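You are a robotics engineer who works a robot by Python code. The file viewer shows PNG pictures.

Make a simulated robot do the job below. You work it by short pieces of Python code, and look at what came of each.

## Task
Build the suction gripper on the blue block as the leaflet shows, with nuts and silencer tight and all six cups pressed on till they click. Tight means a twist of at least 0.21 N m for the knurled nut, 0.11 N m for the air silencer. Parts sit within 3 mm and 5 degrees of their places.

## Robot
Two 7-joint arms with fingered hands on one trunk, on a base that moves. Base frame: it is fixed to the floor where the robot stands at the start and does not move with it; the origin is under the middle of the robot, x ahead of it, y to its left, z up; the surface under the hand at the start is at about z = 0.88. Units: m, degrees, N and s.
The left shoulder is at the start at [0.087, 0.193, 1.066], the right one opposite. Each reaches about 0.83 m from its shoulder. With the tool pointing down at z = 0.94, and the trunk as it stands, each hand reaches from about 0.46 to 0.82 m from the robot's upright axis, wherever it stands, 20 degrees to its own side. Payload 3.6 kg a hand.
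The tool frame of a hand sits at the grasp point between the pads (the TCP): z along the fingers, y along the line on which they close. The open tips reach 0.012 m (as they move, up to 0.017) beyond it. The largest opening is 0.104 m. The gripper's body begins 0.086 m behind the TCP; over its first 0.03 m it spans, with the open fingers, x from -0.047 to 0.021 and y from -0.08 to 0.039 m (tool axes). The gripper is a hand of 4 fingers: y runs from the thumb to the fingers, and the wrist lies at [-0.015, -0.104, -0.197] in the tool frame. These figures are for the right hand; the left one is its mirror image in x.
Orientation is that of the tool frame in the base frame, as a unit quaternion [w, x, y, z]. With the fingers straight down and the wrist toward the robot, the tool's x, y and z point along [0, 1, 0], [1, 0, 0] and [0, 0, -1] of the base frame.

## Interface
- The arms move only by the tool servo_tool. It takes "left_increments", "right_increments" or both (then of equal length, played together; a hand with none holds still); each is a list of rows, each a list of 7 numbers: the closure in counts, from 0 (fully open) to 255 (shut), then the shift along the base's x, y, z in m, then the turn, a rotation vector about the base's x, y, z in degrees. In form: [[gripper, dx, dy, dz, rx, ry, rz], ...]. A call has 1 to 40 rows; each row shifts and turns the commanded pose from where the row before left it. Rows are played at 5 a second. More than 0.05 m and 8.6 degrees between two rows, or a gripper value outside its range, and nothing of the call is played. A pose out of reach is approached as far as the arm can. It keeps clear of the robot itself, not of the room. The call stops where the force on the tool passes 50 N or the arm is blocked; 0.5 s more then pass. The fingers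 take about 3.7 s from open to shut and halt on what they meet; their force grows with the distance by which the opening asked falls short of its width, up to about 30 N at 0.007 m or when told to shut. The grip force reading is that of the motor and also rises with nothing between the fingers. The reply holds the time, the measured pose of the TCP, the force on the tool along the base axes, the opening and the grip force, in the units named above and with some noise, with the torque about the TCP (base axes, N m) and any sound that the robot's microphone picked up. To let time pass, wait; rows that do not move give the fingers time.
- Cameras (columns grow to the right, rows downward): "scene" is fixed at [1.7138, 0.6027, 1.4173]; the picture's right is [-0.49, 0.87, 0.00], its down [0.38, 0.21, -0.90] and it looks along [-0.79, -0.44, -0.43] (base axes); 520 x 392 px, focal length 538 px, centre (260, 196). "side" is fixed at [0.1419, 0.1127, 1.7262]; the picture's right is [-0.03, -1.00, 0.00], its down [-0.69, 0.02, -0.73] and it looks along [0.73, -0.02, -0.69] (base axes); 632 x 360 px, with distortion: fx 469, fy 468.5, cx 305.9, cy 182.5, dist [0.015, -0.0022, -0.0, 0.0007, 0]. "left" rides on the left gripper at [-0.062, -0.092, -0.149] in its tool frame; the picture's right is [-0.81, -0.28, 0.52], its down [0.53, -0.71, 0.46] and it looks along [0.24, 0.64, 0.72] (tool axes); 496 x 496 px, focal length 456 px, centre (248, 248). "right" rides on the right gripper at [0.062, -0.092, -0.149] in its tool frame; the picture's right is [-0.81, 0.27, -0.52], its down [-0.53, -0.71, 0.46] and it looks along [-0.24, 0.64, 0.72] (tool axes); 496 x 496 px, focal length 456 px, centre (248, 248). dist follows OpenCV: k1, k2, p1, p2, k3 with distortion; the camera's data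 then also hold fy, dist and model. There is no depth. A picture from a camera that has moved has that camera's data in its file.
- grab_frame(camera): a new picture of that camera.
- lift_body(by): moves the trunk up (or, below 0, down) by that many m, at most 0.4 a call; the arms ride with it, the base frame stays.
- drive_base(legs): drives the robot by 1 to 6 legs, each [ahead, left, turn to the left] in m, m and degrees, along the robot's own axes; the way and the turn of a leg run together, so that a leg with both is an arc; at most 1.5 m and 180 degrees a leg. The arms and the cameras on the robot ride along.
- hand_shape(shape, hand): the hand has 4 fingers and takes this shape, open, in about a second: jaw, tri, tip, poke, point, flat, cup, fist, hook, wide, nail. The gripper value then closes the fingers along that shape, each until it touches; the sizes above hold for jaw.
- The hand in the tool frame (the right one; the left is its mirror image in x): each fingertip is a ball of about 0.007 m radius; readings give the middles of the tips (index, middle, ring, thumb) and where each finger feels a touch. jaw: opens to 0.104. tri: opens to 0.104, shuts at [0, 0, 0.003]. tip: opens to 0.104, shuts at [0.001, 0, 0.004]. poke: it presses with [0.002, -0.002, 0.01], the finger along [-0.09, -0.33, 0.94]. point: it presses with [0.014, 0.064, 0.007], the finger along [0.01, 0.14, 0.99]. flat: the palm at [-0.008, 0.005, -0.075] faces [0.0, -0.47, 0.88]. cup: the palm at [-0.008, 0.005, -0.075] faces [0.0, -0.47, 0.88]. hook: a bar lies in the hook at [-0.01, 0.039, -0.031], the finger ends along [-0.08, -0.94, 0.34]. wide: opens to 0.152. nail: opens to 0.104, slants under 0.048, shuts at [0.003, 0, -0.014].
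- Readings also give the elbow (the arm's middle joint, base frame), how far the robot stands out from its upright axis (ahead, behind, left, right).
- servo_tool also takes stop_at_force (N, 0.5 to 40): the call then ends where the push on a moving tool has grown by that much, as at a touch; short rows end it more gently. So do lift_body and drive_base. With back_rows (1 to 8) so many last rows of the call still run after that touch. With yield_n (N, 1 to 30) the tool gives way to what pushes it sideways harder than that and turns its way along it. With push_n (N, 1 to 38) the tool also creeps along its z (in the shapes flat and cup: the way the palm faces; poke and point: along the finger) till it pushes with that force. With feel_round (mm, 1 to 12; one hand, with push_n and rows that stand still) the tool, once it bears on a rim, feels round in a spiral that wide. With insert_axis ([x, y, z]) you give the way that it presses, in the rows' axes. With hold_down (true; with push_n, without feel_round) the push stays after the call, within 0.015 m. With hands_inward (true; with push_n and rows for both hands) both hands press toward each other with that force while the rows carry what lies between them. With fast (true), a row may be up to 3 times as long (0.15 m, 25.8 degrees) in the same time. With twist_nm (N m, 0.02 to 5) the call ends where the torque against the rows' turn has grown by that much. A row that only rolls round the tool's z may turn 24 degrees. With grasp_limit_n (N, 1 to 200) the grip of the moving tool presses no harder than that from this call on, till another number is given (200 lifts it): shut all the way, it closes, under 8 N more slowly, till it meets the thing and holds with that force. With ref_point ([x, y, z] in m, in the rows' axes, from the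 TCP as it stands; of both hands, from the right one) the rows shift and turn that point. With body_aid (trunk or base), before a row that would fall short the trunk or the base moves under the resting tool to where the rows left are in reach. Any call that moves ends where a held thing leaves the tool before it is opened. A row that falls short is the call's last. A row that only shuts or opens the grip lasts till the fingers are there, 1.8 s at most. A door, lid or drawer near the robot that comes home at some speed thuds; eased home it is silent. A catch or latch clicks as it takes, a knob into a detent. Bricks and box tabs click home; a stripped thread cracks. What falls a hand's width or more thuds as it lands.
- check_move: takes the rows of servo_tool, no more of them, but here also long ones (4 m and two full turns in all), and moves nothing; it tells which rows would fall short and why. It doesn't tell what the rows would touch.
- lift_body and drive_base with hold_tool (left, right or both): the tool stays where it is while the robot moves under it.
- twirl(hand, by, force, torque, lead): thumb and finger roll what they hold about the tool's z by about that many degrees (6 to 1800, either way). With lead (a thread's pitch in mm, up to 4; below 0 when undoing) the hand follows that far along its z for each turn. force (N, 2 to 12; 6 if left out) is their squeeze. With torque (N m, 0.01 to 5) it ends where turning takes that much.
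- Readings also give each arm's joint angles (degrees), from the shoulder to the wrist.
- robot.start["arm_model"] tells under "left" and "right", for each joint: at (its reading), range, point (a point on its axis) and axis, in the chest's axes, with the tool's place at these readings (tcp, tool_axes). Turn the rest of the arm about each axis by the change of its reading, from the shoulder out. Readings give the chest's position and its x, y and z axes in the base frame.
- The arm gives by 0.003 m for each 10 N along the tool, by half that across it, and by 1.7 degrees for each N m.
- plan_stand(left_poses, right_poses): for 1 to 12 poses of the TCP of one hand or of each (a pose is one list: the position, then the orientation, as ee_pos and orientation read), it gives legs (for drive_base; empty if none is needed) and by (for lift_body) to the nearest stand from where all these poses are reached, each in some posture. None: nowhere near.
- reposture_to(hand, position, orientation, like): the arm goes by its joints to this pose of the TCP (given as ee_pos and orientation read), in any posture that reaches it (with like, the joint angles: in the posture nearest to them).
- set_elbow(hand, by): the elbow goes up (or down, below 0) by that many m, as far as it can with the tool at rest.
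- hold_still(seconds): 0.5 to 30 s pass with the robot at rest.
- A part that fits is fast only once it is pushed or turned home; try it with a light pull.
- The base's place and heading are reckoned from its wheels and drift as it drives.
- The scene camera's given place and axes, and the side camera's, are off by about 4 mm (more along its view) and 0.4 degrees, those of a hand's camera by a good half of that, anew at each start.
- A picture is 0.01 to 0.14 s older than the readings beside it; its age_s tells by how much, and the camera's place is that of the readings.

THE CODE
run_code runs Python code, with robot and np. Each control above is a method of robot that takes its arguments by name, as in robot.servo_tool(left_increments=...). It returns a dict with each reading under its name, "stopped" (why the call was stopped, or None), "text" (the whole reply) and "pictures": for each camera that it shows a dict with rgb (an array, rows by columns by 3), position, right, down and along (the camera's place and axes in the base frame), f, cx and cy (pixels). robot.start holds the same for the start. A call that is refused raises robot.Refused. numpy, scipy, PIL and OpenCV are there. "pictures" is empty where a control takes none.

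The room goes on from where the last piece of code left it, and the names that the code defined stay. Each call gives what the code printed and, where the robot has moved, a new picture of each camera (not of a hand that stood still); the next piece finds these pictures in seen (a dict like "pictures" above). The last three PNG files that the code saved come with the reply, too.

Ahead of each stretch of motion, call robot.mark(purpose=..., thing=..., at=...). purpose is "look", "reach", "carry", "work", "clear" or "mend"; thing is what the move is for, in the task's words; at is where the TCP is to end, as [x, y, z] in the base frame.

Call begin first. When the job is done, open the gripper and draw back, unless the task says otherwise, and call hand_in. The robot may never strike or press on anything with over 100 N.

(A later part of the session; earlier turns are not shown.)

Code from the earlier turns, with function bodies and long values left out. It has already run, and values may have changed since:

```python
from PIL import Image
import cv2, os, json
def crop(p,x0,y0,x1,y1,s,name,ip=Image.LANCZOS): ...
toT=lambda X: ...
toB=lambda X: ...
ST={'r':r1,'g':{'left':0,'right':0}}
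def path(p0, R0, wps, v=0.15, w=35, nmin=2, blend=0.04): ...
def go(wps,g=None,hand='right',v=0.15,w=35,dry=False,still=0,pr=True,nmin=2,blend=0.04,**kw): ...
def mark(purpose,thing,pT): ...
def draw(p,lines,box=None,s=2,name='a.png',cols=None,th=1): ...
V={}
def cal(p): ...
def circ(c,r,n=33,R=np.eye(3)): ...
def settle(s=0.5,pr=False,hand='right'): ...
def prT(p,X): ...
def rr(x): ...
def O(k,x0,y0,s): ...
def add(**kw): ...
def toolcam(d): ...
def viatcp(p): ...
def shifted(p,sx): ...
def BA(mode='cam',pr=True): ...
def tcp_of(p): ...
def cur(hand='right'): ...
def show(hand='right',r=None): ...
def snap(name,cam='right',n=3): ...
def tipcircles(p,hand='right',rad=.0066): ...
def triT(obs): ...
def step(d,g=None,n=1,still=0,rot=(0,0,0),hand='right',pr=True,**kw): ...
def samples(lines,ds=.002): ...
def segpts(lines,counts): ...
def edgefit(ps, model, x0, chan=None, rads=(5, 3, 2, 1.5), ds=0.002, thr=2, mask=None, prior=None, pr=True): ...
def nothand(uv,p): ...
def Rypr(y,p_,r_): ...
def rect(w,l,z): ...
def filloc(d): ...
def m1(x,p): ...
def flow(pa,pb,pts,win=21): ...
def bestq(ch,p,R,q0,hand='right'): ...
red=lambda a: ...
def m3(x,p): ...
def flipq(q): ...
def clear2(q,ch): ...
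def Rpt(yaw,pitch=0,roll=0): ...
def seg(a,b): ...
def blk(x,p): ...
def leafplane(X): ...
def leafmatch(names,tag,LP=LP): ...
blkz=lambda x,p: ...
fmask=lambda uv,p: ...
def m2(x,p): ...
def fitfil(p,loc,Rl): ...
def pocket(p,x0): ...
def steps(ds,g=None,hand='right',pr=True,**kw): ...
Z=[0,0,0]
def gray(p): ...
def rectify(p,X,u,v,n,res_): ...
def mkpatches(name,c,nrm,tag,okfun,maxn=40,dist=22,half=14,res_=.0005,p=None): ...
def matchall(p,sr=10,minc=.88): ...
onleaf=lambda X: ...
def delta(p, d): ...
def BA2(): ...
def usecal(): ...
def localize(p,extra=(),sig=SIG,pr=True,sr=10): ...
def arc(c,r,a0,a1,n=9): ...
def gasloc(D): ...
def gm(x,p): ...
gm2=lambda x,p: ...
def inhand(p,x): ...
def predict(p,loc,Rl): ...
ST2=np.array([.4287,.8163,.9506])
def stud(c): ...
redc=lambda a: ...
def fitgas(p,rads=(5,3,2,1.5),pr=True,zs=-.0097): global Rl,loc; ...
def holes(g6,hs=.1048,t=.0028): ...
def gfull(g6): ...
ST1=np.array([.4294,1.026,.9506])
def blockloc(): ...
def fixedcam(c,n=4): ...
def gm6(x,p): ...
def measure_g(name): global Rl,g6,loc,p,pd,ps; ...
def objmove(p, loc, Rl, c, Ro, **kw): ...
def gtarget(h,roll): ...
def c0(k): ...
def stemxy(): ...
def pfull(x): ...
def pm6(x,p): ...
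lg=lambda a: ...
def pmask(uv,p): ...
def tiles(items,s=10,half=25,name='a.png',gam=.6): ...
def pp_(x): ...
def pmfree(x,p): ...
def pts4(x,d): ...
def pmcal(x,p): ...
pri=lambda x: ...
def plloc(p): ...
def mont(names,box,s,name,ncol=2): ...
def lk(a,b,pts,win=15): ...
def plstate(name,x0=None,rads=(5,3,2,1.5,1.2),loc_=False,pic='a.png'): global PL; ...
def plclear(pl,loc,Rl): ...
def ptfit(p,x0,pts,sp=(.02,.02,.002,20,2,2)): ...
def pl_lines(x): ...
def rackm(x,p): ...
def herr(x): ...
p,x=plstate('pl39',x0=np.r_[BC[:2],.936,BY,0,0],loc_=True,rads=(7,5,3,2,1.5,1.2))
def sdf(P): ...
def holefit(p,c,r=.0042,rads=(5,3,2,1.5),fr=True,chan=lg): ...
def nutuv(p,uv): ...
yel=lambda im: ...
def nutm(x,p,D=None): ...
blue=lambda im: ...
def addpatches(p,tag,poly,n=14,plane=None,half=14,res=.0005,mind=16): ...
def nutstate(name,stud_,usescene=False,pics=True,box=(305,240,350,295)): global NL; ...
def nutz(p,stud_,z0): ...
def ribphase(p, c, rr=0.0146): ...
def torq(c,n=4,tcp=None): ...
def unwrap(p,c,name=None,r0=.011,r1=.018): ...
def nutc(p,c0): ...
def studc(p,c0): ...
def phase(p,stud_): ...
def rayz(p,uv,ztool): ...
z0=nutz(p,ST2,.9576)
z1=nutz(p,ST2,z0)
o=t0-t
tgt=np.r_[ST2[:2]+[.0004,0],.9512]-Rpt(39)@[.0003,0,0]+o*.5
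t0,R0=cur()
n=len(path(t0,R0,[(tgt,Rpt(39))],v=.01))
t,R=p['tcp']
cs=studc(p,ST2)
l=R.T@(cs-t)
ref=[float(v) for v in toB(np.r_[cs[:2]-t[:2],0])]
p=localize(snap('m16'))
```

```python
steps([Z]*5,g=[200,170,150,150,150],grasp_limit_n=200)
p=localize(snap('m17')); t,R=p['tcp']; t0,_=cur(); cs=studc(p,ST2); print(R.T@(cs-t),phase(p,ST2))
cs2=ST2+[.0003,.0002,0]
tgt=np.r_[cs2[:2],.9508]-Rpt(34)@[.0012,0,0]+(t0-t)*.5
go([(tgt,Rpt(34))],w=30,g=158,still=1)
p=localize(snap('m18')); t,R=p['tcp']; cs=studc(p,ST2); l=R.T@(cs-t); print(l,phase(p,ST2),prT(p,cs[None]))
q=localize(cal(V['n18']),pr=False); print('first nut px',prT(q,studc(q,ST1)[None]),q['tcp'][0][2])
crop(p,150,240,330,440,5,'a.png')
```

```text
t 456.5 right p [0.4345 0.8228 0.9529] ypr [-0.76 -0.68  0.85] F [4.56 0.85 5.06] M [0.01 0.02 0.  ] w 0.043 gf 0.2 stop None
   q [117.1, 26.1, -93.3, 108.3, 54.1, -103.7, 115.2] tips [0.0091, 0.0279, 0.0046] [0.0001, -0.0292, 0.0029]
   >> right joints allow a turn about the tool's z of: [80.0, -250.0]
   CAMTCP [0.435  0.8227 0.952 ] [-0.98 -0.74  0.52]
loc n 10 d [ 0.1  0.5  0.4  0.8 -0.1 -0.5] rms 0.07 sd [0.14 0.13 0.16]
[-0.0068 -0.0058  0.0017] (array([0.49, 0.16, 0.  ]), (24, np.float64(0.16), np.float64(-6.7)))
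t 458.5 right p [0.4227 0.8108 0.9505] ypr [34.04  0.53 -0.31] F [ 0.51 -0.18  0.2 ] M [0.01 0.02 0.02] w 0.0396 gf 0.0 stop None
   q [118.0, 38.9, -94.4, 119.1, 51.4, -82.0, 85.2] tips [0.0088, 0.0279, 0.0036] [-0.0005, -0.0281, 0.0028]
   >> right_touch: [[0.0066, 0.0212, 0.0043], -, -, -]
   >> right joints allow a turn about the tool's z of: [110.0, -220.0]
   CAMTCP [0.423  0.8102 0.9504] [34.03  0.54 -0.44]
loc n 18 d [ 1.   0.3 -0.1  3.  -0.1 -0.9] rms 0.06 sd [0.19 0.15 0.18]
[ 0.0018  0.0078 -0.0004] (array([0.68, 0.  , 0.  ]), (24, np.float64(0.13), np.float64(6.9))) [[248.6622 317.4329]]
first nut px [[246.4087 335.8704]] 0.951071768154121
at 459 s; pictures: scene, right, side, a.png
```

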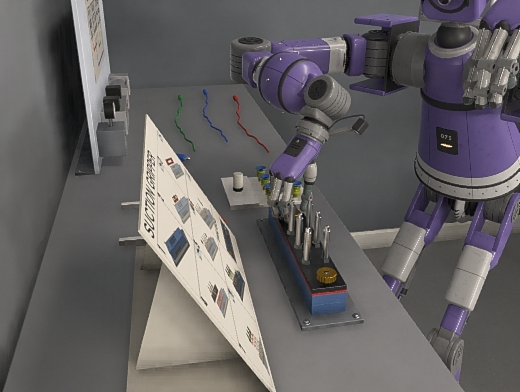

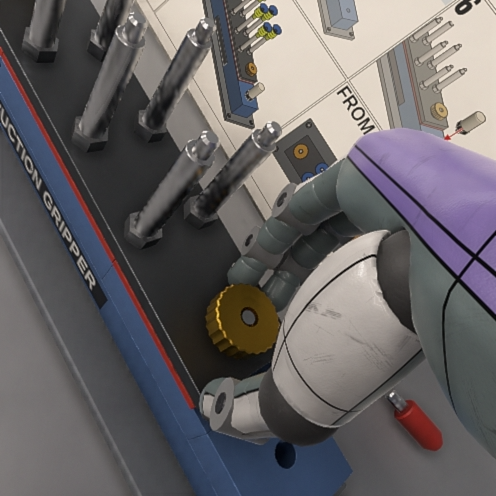

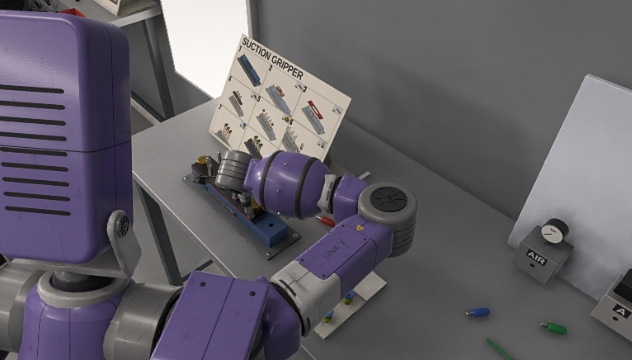

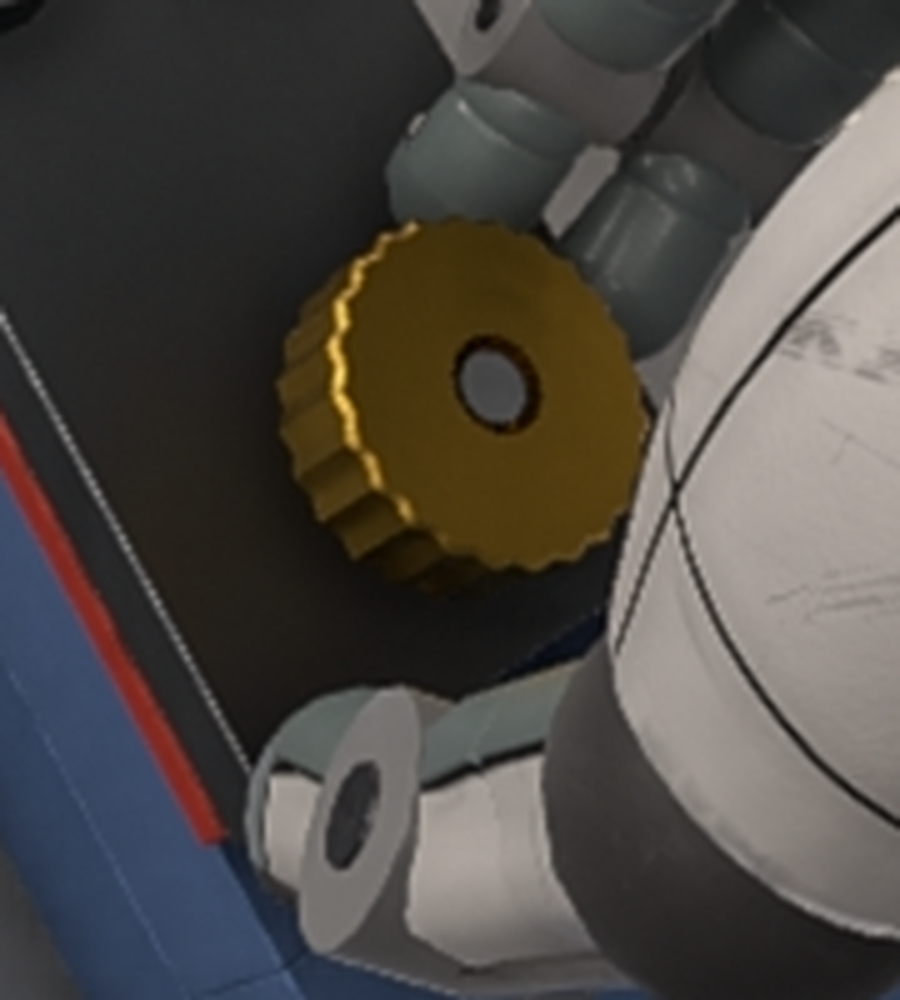

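```python
t,R=p['tcp']; d=R@np.array([l[0]-.0006,l[1]-.0006,0])
steps([[d[0]*.4,d[1]*.4,0],[d[0]*.4,d[1]*.4,.0003],[d[0]*.2,d[1]*.2,0],Z,Z],pr=False)
p=localize(snap('m19')); t,R=p['tcp']; cs=studc(p,ST2); l=R.T@(cs-t); print(l,phase(p,ST2),prT(p,cs[None]))
assert np.linalg.norm(l[:2]-[.0006,.0006])<.0016
steps([Z]*5,g=255,grasp_limit_n=24)
ref=[float(v) for v in toB(np.r_[cs[:2]-t[:2],0])]
steps([[0,0,0,0,0,-2]]*8,twist_nm=0.28,ref_point=ref); print(ST['r']['right_fingertips'])
p=localize(snap('m20')); print(phase(p,ST2),p['tcp'][0]-ST2); crop(p,150,240,330,440,5,'a.png'); torq(ST2,2,p['tcp'][0])
```

```text
loc n 18 d [ 0.8  0.9  1.   3.4  0.1 -0.7] rms 0.09 sd [0.17 0.14 0.18]
[-0.0001  0.0005 -0.0005] (array([ 0.6 , -0.16,  0.  ]), (24, np.float64(0.129), np.float64(-7.2))) [[247.6714 334.5412]]
t 461.7 right p [0.4277 0.8178 0.9498] ypr [33.88  0.46 -0.22] F [0.32 0.69 0.29] M [ 0.   -0.04 -0.04] w 0.018 gf 24.2 stop None
   q [117.8, 38.1, -94.2, 117.4, 51.4, -81.6, 84.4] tips [0.0094, 0.0159, 0.0044] [-0.0001, -0.0199, 0.0029]
   >> right_touch: [[0.0078, 0.0126, 0.0039], [-0.0065, 0.0134, 0.004], -, [0.0002, -0.0155, 0.0032]]
   >> right joints allow a turn about the tool's z of: [110.0, -220.0]
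   CAMTCP [0.4284 0.8152 0.9489] [33.96  0.38 -0.45]
t 464.8 right p [0.4272 0.8178 0.9499] ypr [20.85  0.33 -0.33] F [0.2  1.15 1.3 ] M [-0.01 -0.04  0.31] w 0.018 gf 23.8 stop stopped in row 8 (right hand): the torque grew by the amount asked; the commanded pose is now the measured one
   q [117.7, 33.7, -94.2, 115.5, 51.7, -90.8, 96.9] tips [0.0094, 0.0159, 0.0044] [-0.0009, -0.019, 0.0031]
   >> right_touch: [[0.0073, 0.013, 0.0033], [-0.0096, 0.0142, 0.0042], -, [-0.0006, -0.0144, 0.0025]]
   >> right joints allow a turn about the tool's z of: [100.0, -230.0]
   >> stopped in row 8 (right hand): the torque grew by the amount asked; the commanded pose is now the measured one
   CAMTCP [0.4269 0.8166 0.9488] [21.07  0.4  -0.42]
[[0.0094, 0.0159, 0.0044], [-0.0099, 0.0171, 0.0042], [-0.0246, -0.0046, -0.0647], [-0.0009, -0.019, 0.0031]]
loc n 13 d [ 1.6  0.   1.1  2.6 -0.3 -1.3] rms 0.06 sd [0.18 0.17 0.18]
(array([ 0.84, -0.29,  0.  ]), (24, np.float64(0.147), np.float64(2.6))) [-0.0002  0.0004 -0.0007]
465.3 [ 1.07 -0.25  0.58] [ 0.02 -0.01  0.28] 0.28 [[0.0073, 0.0134, 0.004], [-0.0097, 0.0127, 0.0034], None, [-0.0004, -0.0144, 0.0029]]
465.8 [ 0.34  0.18 -0.3 ] [ 0.03 -0.03  0.33] 0.33 [[0.0056, 0.0132, 0.0035], [-0.0068, 0.0133, 0.0038], None, [-0.0006, -0.0149, 0.0037]]
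mean 0.305
at 466 s; pictures: scene, right, side, a.png
```

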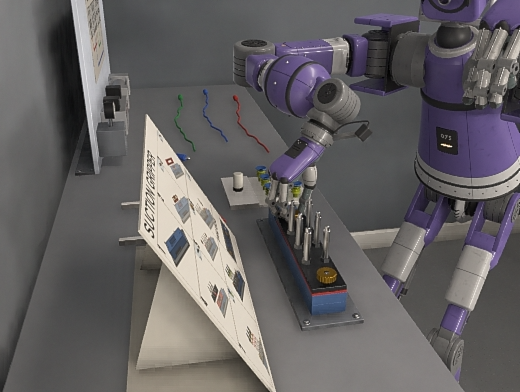

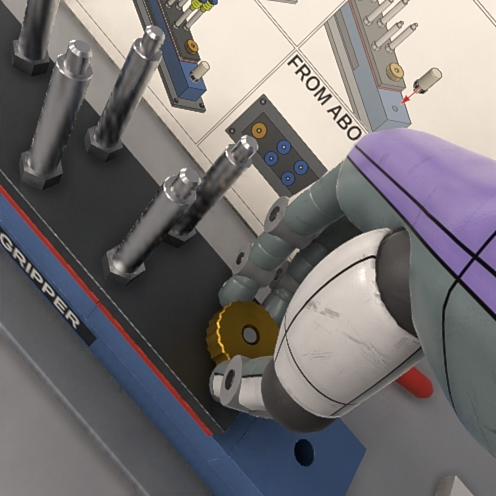

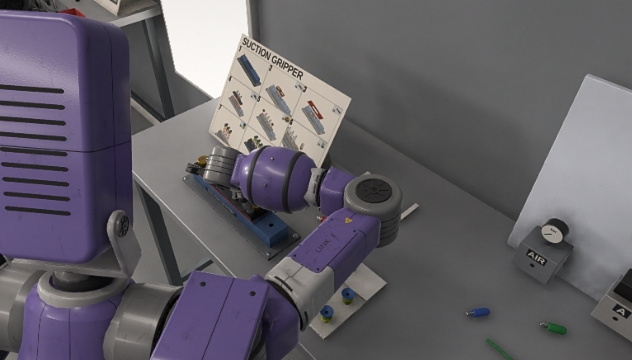

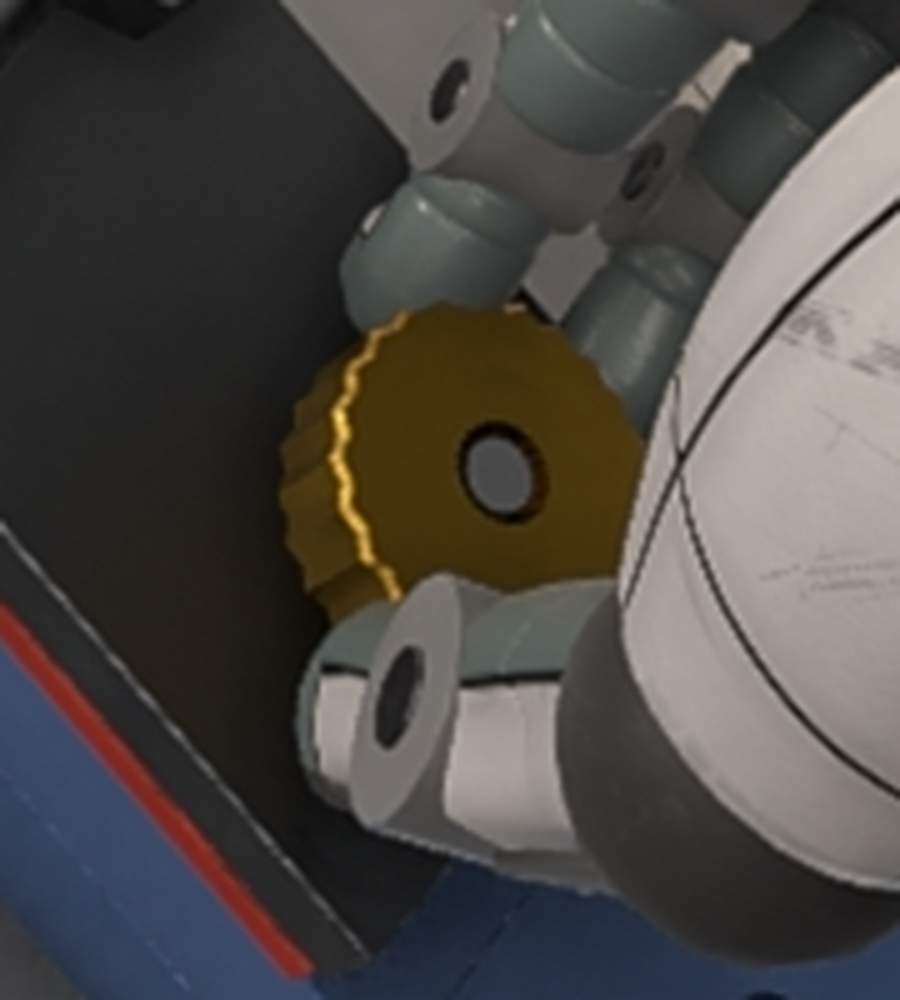

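```python
def cyl(c,r,z0,z1,p,R=np.eye(3)):
    ax=R[:,2]; v=toT(p['position'])-(c+ax*(z0+z1)/2); v-=ax*(v@ax); D=np.linalg.norm(v); v/=D; n=np.cross(ax,v); a=np.arccos(r/D)
    return [np.array([c+ax*z+r*(np.cos(a)*v+s_*np.sin(a)*n) for z in(z0,z1)]) for s_ in(1,-1)]
def silm0(x,p):
    c=np.r_[x[:2],0]; a=np.degrees(np.arctan2(*(toT(p['position'])-c)[1::-1]))
    return cyl(c,x[2],.904,.927,p)+[arc(np.r_[x[:2],x[3]],x[2]-.0005,a+120,a+240,25),arc(np.r_[x[:2],x[4]],x[2],a-70,a+70,25)]
vs=[cal(V[k]) for k in ['pl10','pl11','pl21','pl19','p9']]
xs=edgefit(vs,silm0,[.4936,.5697,.0095,.9325,.899],chan=lg,ds=.0007,rads=(8,5,3,2))
print(xs*1000)
ims=[]
for q in vs[:4]:
    u,v=prT(q,np.array([[.4936,.5697,.912]]))[0].astype(int); ims.append(draw(q,silm0(xs,q),(u-50,v-55,u+50,v+55),4,None))
Image.fromarray(np.hstack(ims)).save('a.png')
for k in ['m5','m8','m12','m14','m20']:
    q=localize(cal(V[k]),pr=False); c,r_=holefit(q,np.array([.4285,.7586,.925]),.005,rads=(5,3,2,1.5)); print(k,c,r_)
draw(q,[circ(c,r_)],(250,400,370,496),7,'b.png')
s=fixedcam('scene'); draw(s,silm0(xs,s),(215,155,310,225),10,'c.png')
```

```text
fit [0.4938 0.5686 0.0108 0.9336 0.9012] n 514 med 0.22
[493.7609 568.6354  10.7932 933.6002 901.156 ]
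m5 [0.4287 0.7585 0.925 ] 0.005447614707098067
m8 [0.4289 0.7585 0.925 ] 0.0054351625458478655
m12 [0.429  0.7584 0.925 ] 0.005451276663858792
m14 [0.4289 0.7585 0.925 ] 0.005434077709800226
m20 [0.4291 0.7584 0.925 ] 0.0054137541269988045
at 466 s; pictures: a.png, b.png, c.png
```

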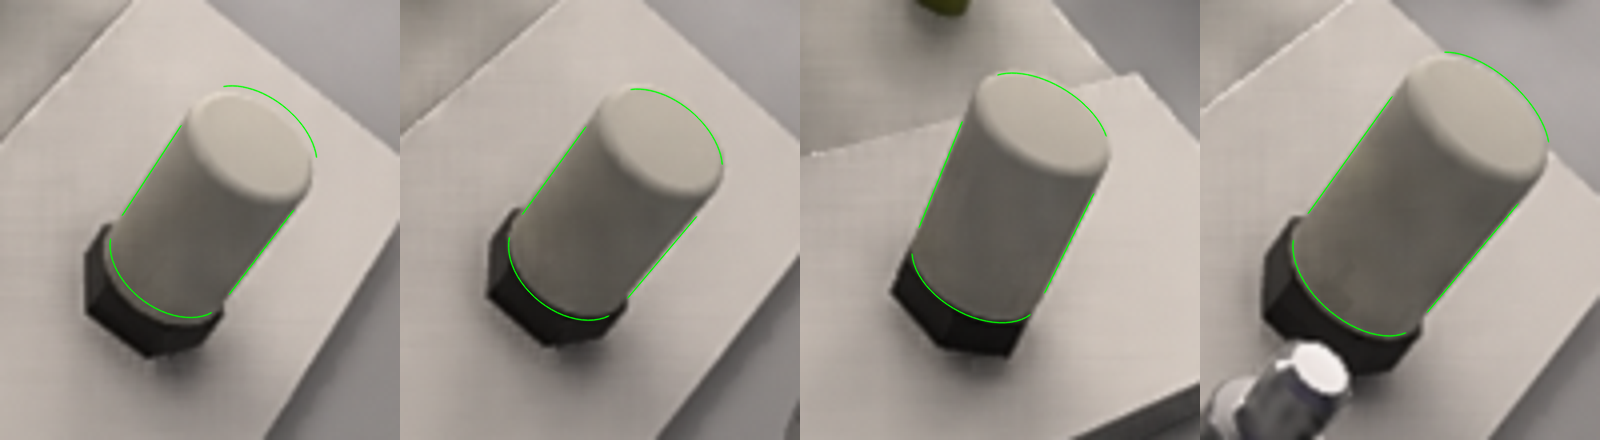

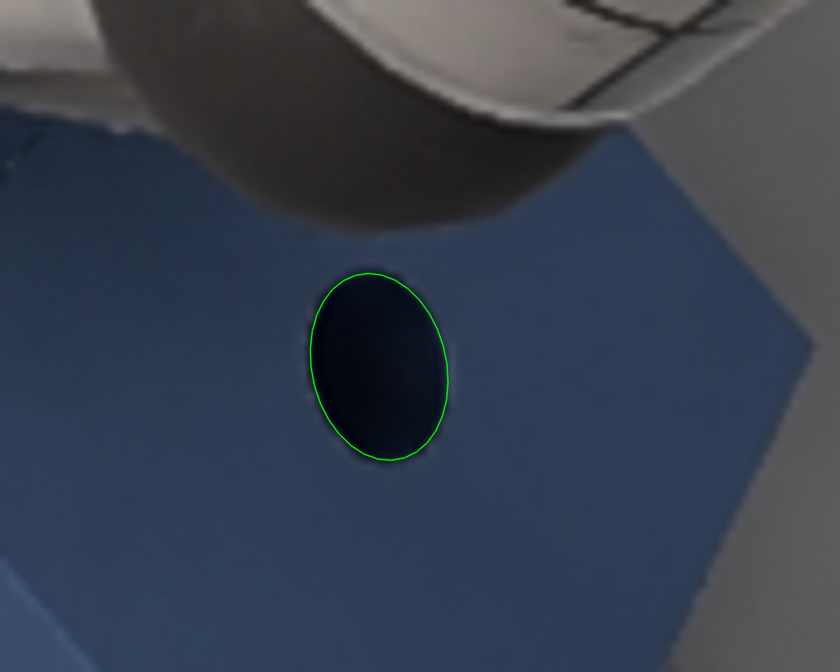

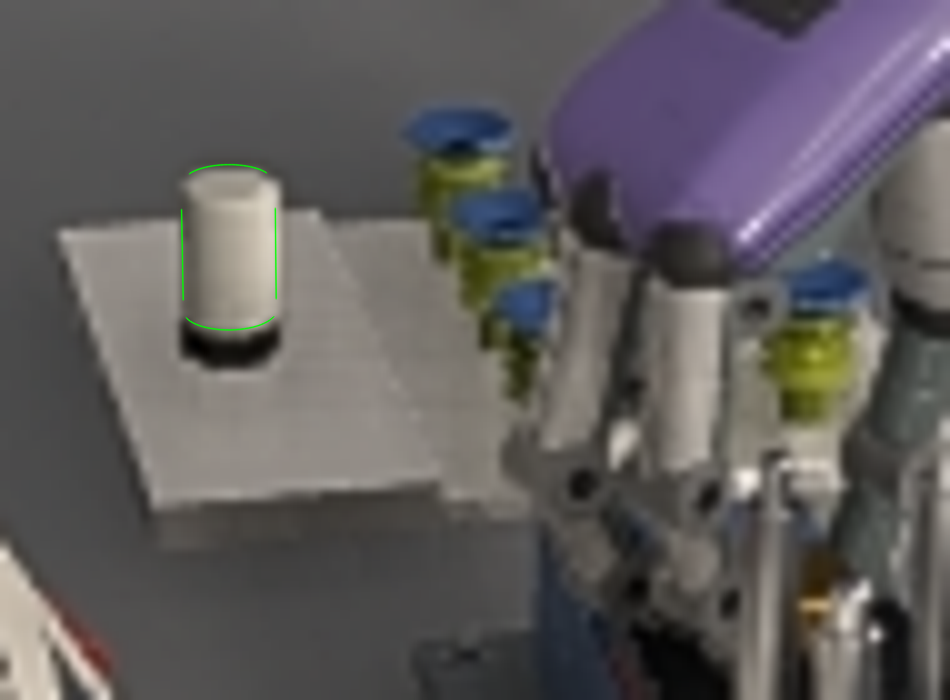

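```python
SH=np.array([.4289,.7585,.925]); SIL=np.array([.4938,.5686,.9335]); SD={'r':.0108,'h':.0324}
t0,R0=cur(); mark('clear','knurled nut',t0+[0,-.01,.045])
steps([Z,Z,Z],g=[170,146,146],pr=False,grasp_limit_n=5)
go([(t0+[0,0,.02],R0),(t0+[.003,-.015,.045],Rpt(25))],v=.12,pr=False)
mark('reach','air silencer',np.r_[SIL[:2],.9265])
ST['r']=robot.hand_shape(shape='tip',hand='right'); ST['g']['right']=0
Wp=[([.48,.62,.99],Rpt(48)),(np.r_[SIL[:2],.965],Rpt(50))]
t0,R0=cur(); n=len(path(t0,R0,Wp,v=.18)); go(Wp,v=.18,dry=True)
go(Wp,v=.18,g=list(np.linspace(20,158,n)),still=1)
p=snap('s1')
def silm(x,p):
    R=Rypr(0,x[3],x[4]); c=x[:3]; a=np.degrees(np.arctan2(*(toT(p['position'])-c)[1::-1])); r=SD['r']
    return cyl(c,r,-SD['h']+.003,-.005,p,R)+[c+np.asarray(l)@R.T for l in [arc([0,0,0],r-.0005,a+120,a+240,25),arc([0,0,-SD['h']],r,a-70,a+70,25)]]
def smask(uv,p):
    if p['cam']!='right': return np.ones(len(uv),bool)
    t,R=p['tcp']; tb=prT(p,(t+R@np.array(p['r']['right_fingertips'][3]))[None])[0]
    poly=np.float32([tb+[-24,5],tb+[-20,-16],tb+[0,-27],tb+[22,-29],[268,tb[1]-35],[283,310],[330,250],[380,228],[496,228],[496,496],[200,496]])
    return np.array([cv2.pointPolygonTest(poly,(float(u),float(v)),False)<0 for u,v in uv])
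xs=edgefit([p],silm,np.r_[SIL,0,0],chan=lg,ds=.0007,rads=(8,5,3,2),mask=smask,prior=lambda x:np.r_[(x[2]-.9335)/.0002,x[3:]/.2])
draw(p,silm(xs,p)+tipcircles(p),None,2,'a.png')
```

```text
sim rows 9 worst (0.069, 'stems', 'palm', 0) err 0.0002 marg 12 q [118.  93. -92. 129.  73. -55.  27.]
every row is in reach
t 473.5 right p [0.4928 0.5692 0.965 ] ypr [50.3  -0.17  0.32] F [ 0.35  0.1  -0.4 ] M [0.03 0.02 0.  ] w 0.0409 gf 0.0 stop None
   q [114.6, 92.8, -88.8, 129.6, 73.1, -54.1, 27.2] tips [-0.0003, 0.0264, 0.0032] [0.0001, -0.028, 0.0026]
   >> right joints allow a turn about the tool's z of: [130.0, -200.0]
   CAMTCP [0.4929 0.567  0.9645] [50.17 -0.12  0.31]
fit [ 0.493   0.5676  0.9335  0.9063 -0.8673] n 93 med 0.12
at 473 s; pictures: scene, right, side, a.png
```

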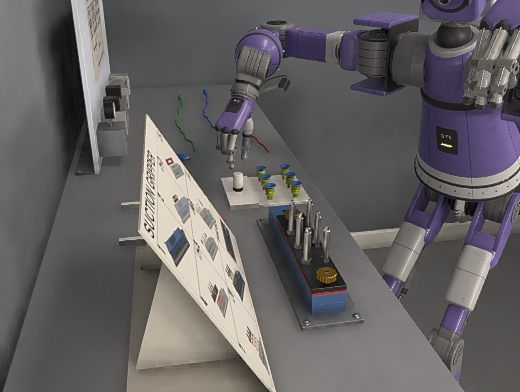

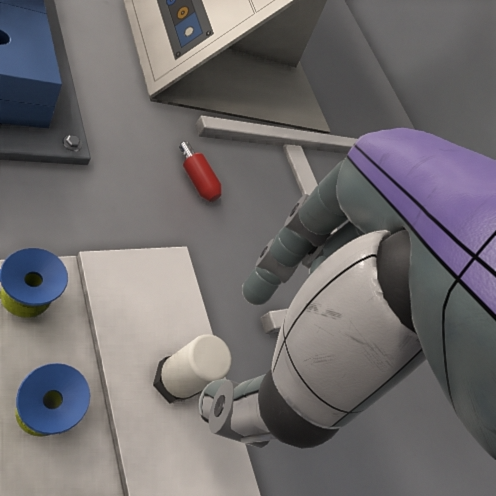

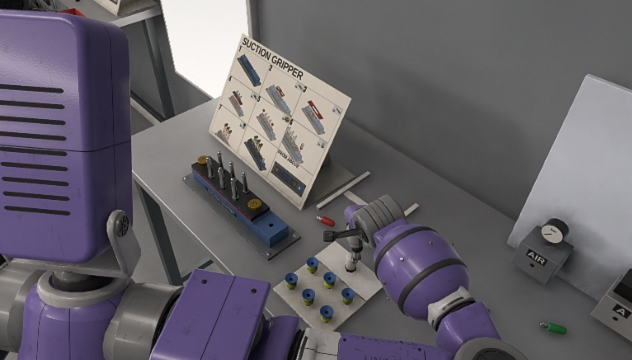

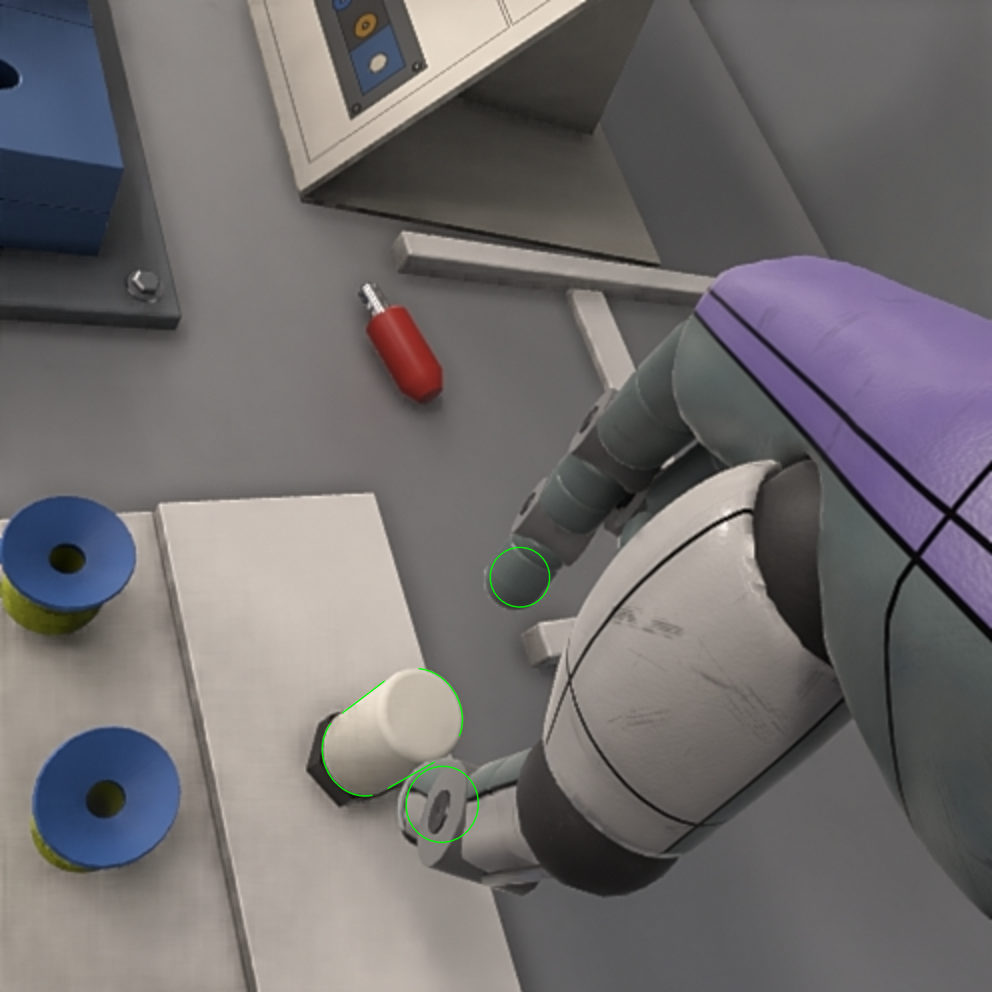

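```python
import inspect
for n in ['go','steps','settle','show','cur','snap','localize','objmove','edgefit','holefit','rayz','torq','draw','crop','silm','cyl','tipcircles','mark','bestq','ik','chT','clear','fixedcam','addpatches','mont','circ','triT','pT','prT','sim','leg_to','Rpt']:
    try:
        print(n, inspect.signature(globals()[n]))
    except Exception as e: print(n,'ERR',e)
print(ST.keys())
print(cur())
p=snap('s0')
print(p.keys())
from PIL import Image
Image.fromarray(p['rgb']).resize((992,992),Image.LANCZOS).save('a.png')
```

```text
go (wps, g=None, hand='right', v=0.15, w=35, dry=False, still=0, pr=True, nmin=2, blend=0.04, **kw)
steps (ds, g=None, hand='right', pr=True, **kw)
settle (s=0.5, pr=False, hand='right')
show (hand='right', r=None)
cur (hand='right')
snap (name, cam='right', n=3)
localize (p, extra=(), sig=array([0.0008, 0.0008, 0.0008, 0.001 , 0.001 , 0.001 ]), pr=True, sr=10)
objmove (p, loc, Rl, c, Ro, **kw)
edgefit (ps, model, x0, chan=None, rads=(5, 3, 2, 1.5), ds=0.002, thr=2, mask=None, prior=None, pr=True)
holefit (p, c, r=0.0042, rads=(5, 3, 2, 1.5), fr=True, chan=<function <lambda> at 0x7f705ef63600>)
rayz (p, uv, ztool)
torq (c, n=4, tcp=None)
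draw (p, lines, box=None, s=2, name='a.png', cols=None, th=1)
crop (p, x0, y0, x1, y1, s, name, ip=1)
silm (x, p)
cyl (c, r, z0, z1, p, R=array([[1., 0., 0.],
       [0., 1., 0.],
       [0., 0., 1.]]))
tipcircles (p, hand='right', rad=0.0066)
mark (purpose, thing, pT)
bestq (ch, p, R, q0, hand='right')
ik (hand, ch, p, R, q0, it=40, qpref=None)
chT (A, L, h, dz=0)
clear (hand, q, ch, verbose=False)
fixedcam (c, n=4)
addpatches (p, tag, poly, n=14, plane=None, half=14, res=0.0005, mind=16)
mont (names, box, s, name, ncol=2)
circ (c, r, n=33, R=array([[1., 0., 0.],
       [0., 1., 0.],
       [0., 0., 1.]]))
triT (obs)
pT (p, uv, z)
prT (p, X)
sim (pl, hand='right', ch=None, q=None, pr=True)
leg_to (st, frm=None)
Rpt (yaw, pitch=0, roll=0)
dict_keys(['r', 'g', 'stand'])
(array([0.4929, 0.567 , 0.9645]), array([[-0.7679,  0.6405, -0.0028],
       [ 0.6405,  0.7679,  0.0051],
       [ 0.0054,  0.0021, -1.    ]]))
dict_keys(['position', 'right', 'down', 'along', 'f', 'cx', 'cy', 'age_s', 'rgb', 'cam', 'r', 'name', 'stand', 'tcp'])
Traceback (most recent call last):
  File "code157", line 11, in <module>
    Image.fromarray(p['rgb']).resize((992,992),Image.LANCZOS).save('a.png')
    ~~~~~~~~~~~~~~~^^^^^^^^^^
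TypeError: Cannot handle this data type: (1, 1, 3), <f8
at 473 s; pictures: none, as the robot has not moved
```

```python
print(p['tcp'])
print(xs, SD)
L=silm(np.array(list(xs[:3])+[0,0]),p)
draw(p,list(L)+list(tipcircles(p)),(120,200,380,496),3,'a.png')
q=fixedcam('scene'); print(q.keys())
Image.fromarray(q['rgb'].clip(0,255).astype('uint8')).resize((1040,784),Image.LANCZOS).save('b.png')
q=fixedcam('side')
Image.fromarray(q['rgb'].clip(0,255).astype('uint8')).resize((1264,720),Image.LANCZOS).save('c.png')
```

```text
(array([0.4929, 0.567 , 0.9645]), array([[-0.7679,  0.6405, -0.0028],
       [ 0.6405,  0.7679,  0.0051],
       [ 0.0054,  0.0021, -1.    ]]))
[ 0.493   0.5676  0.9335  0.9063 -0.8673] {'r': 0.0108, 'h': 0.0324}
dict_keys(['position', 'right', 'down', 'along', 'f', 'cx', 'cy', 'age_s', 'rgb', 'cam', 'name'])
at 473 s; pictures: a.png, b.png, c.png
```

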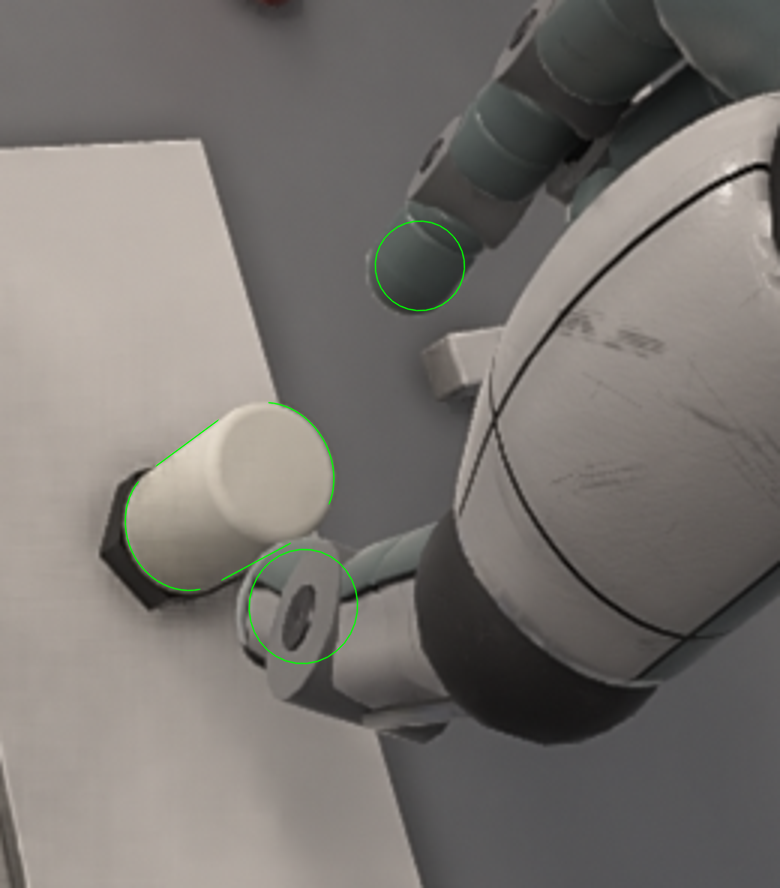

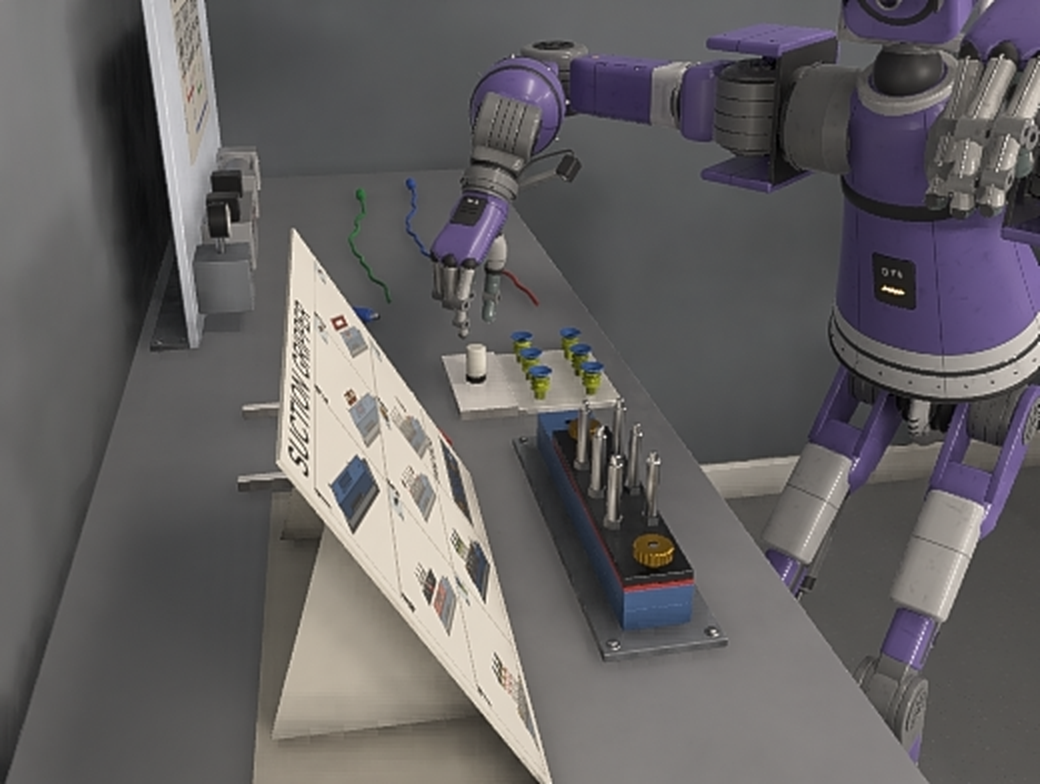

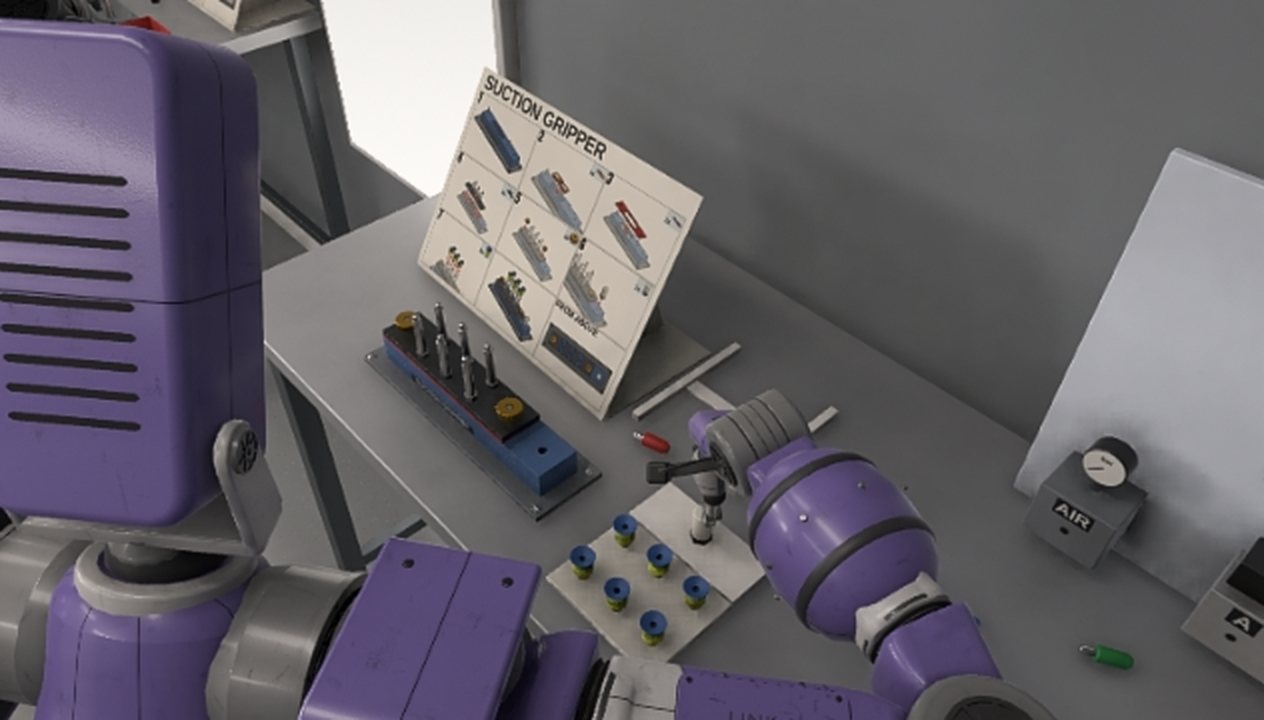

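```python
t,R=cur()
tgt=np.array([0.493,0.5676,0.9265])-R@np.array([0.0005,0.0005,0])
print(tgt)
mark('reach','air silencer',tgt)
go([(tgt,Rpt(50))],158,v=0.05,stop_at_force=3)
settle(0.5,True)
p=snap('s1')
t,R=p['tcp']
x=edgefit([p],silm,np.array([0.493,0.5676,0.9335,0,0]),mask=smask,prior=np.array([.003,.003,.0002,.3,.3]))
print(x)
```

```text
[0.4931 0.5669 0.9265]
t 475.5 right p [0.4944 0.5712 0.9263] ypr [50.21  0.32  0.  ] F [ 0.31 -0.4  -0.2 ] M [-0.01 -0.04 -0.02] w 0.0415 gf 0.0 stop None
   q [109.9, 91.4, -92.0, 128.3, 66.6, -48.9, 29.9] tips [-0.0004, 0.0271, 0.0042] [0.0001, -0.028, 0.0026]
   >> right joints allow a turn about the tool's z of: [130.0, -200.0]
   CAMTCP [0.4951 0.5681 0.9274] [50.14  0.4   0.04]
t 476.0 right p [0.4941 0.5713 0.9264] ypr [50.21  0.32  0.  ] F [ 0.16 -0.36 -0.13] M [ 0.   -0.04 -0.02] w 0.0415 gf 0.0 stop None
   q [109.9, 91.4, -92.0, 128.3, 66.6, -48.8, 29.9] tips [-0.0004, 0.0271, 0.0042] [0.0001, -0.028, 0.0026]
   CAMTCP [0.4949 0.5681 0.9275] [50.14  0.4   0.07]
Traceback (most recent call last):
  File "code159", line 9, in <module>
    x=edgefit([p],silm,np.array([0.493,0.5676,0.9335,0,0]),mask=smask,prior=np.array([.003,.003,.0002,.3,.3]))
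  File "code27", line 38, in edgefit
    s=least_squares(res,x,loss='cauchy',f_scale=max(.3,rad/5),x_scale='jac'); x=s.x
  File "code27", line 36, in res
    if prior is not None: out.append(prior(x))
                                     ~~~~~^^^
TypeError: 'numpy.ndarray' object is not callable
at 476 s; pictures: scene, right, side
```

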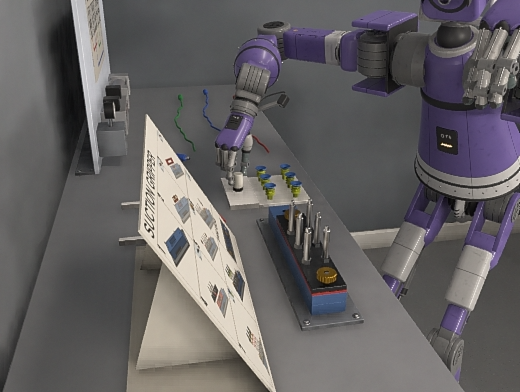

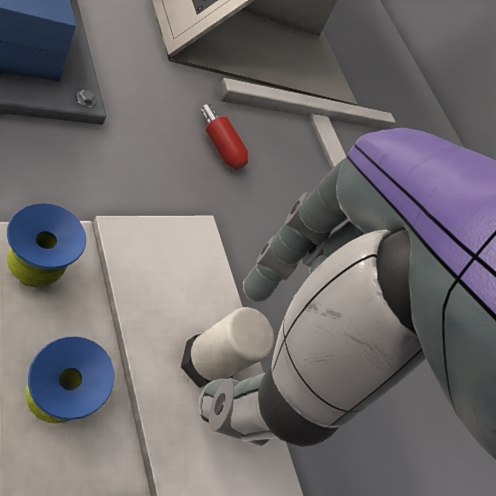

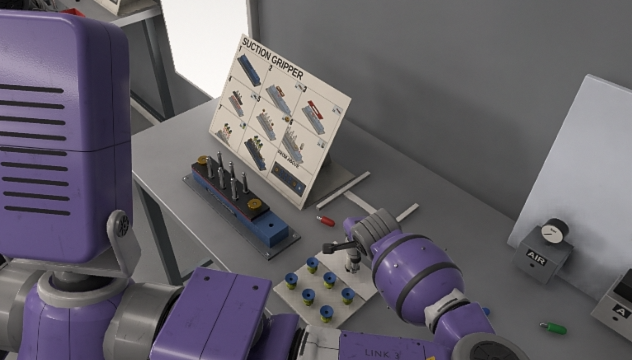

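```python
pri=lambda x: np.array([(x[2]-0.9335)/0.0001,x[3]/0.2,x[4]/0.2])
x=edgefit([p],silm,np.array([0.493,0.5676,0.9335,0,0]),mask=smask,prior=pri)
print(x)
x=x[0] if isinstance(x,tuple) else x
print('in tool',R.T@(x[:3]-t))
draw(p,list(silm(x,p))+list(tipcircles(p)),(150,240,330,450),5,'a.png')
```

```text
fit [ 0.4936  0.5676  0.9335  0.8    -0.0465] n 66 med 0.15
[ 0.4936  0.5676  0.9335  0.8    -0.0465]
in tool [ 0.0007 -0.0013 -0.006 ]
at 476 s; pictures: a.png
```

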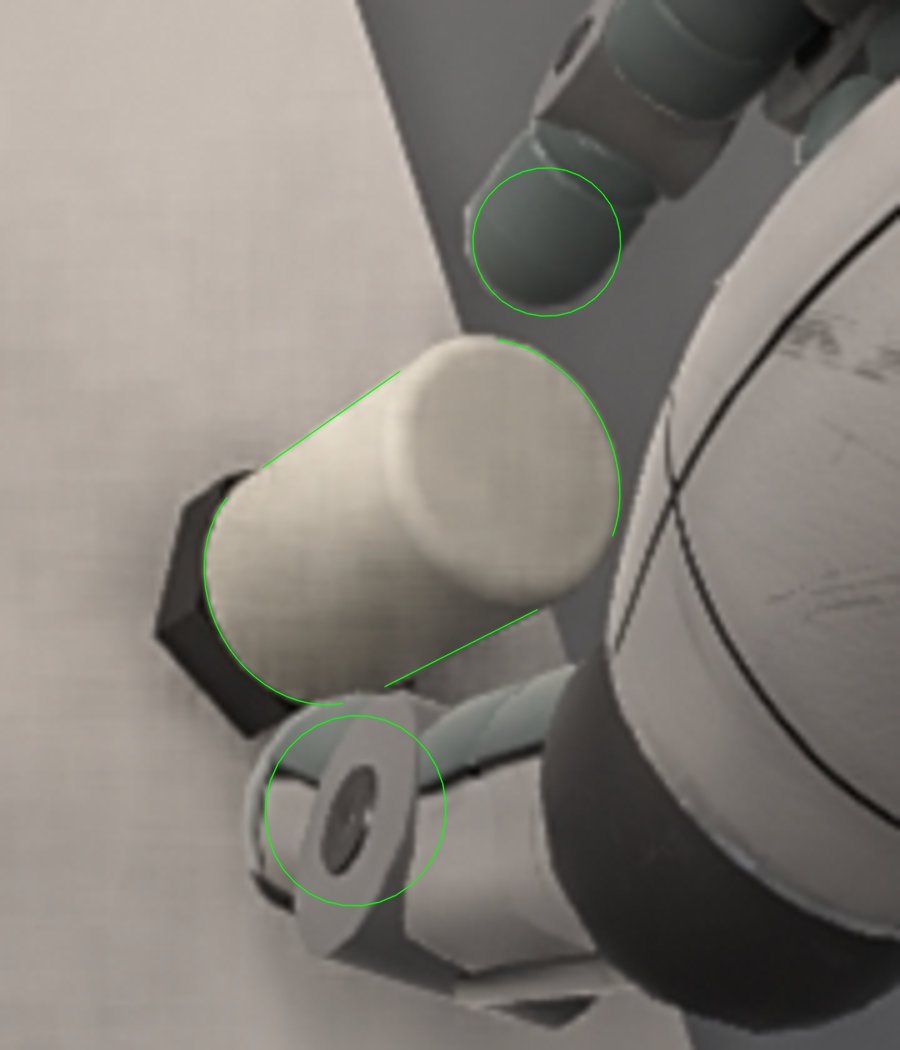

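```python
steps([[0,0,0]]*1,255,grasp_limit_n=6)
settle(0.5,True)
p=snap('s2'); t,R=p['tcp']
x=edgefit([p],silm,x,mask=smask,prior=lambda x: np.array([(x[2]-0.9335)/0.0001,x[3]/1,x[4]/1]))
print('in tool',R.T@(x[:3]-t))
draw(p,list(silm(x,p))+list(tipcircles(p)),(150,240,330,450),5,'a.png')
```

```text
t 477.9 right p [0.4942 0.5712 0.9265] ypr [50.21  0.32  0.  ] F [-0.14 -0.1  -0.02] M [-0.03  0.03  0.02] w 0.0179 gf 5.4 stop None
   q [109.9, 91.4, -92.0, 128.3, 66.6, -48.9, 29.9] tips [0.001, 0.0151, 0.0042] [-0.0005, -0.0175, 0.0032]
   >> right_touch: [[0.0009, 0.0111, 0.0043], -, -, [0.0, -0.0109, 0.0023]]
   >> right joints allow a turn about the tool's z of: [130.0, -200.0]
   CAMTCP [0.4949 0.5681 0.9276] [50.13  0.39  0.08]
t 478.4 right p [0.4942 0.5712 0.9265] ypr [50.21  0.32  0.  ] F [ 0.06 -0.08 -0.02] M [ 0.03  0.03 -0.03] w 0.0175 gf 6.3 stop None
   q [109.9, 91.4, -92.0, 128.4, 66.6, -48.9, 29.9] tips [0.001, 0.0151, 0.0042] [-0.0005, -0.0175, 0.0032]
   >> right_touch: [[0.0012, 0.0109, 0.0042], -, -, [0.0005, -0.011, 0.0035]]
   CAMTCP [0.4949 0.5682 0.9276] [50.13  0.39  0.08]
fit [ 0.4946  0.5689  0.9335  1.1108 -1.067 ] n 50 med 0.11
in tool [ 0.0008  0.0004 -0.0059]
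at 478 s; pictures: scene, right, side, a.png
```

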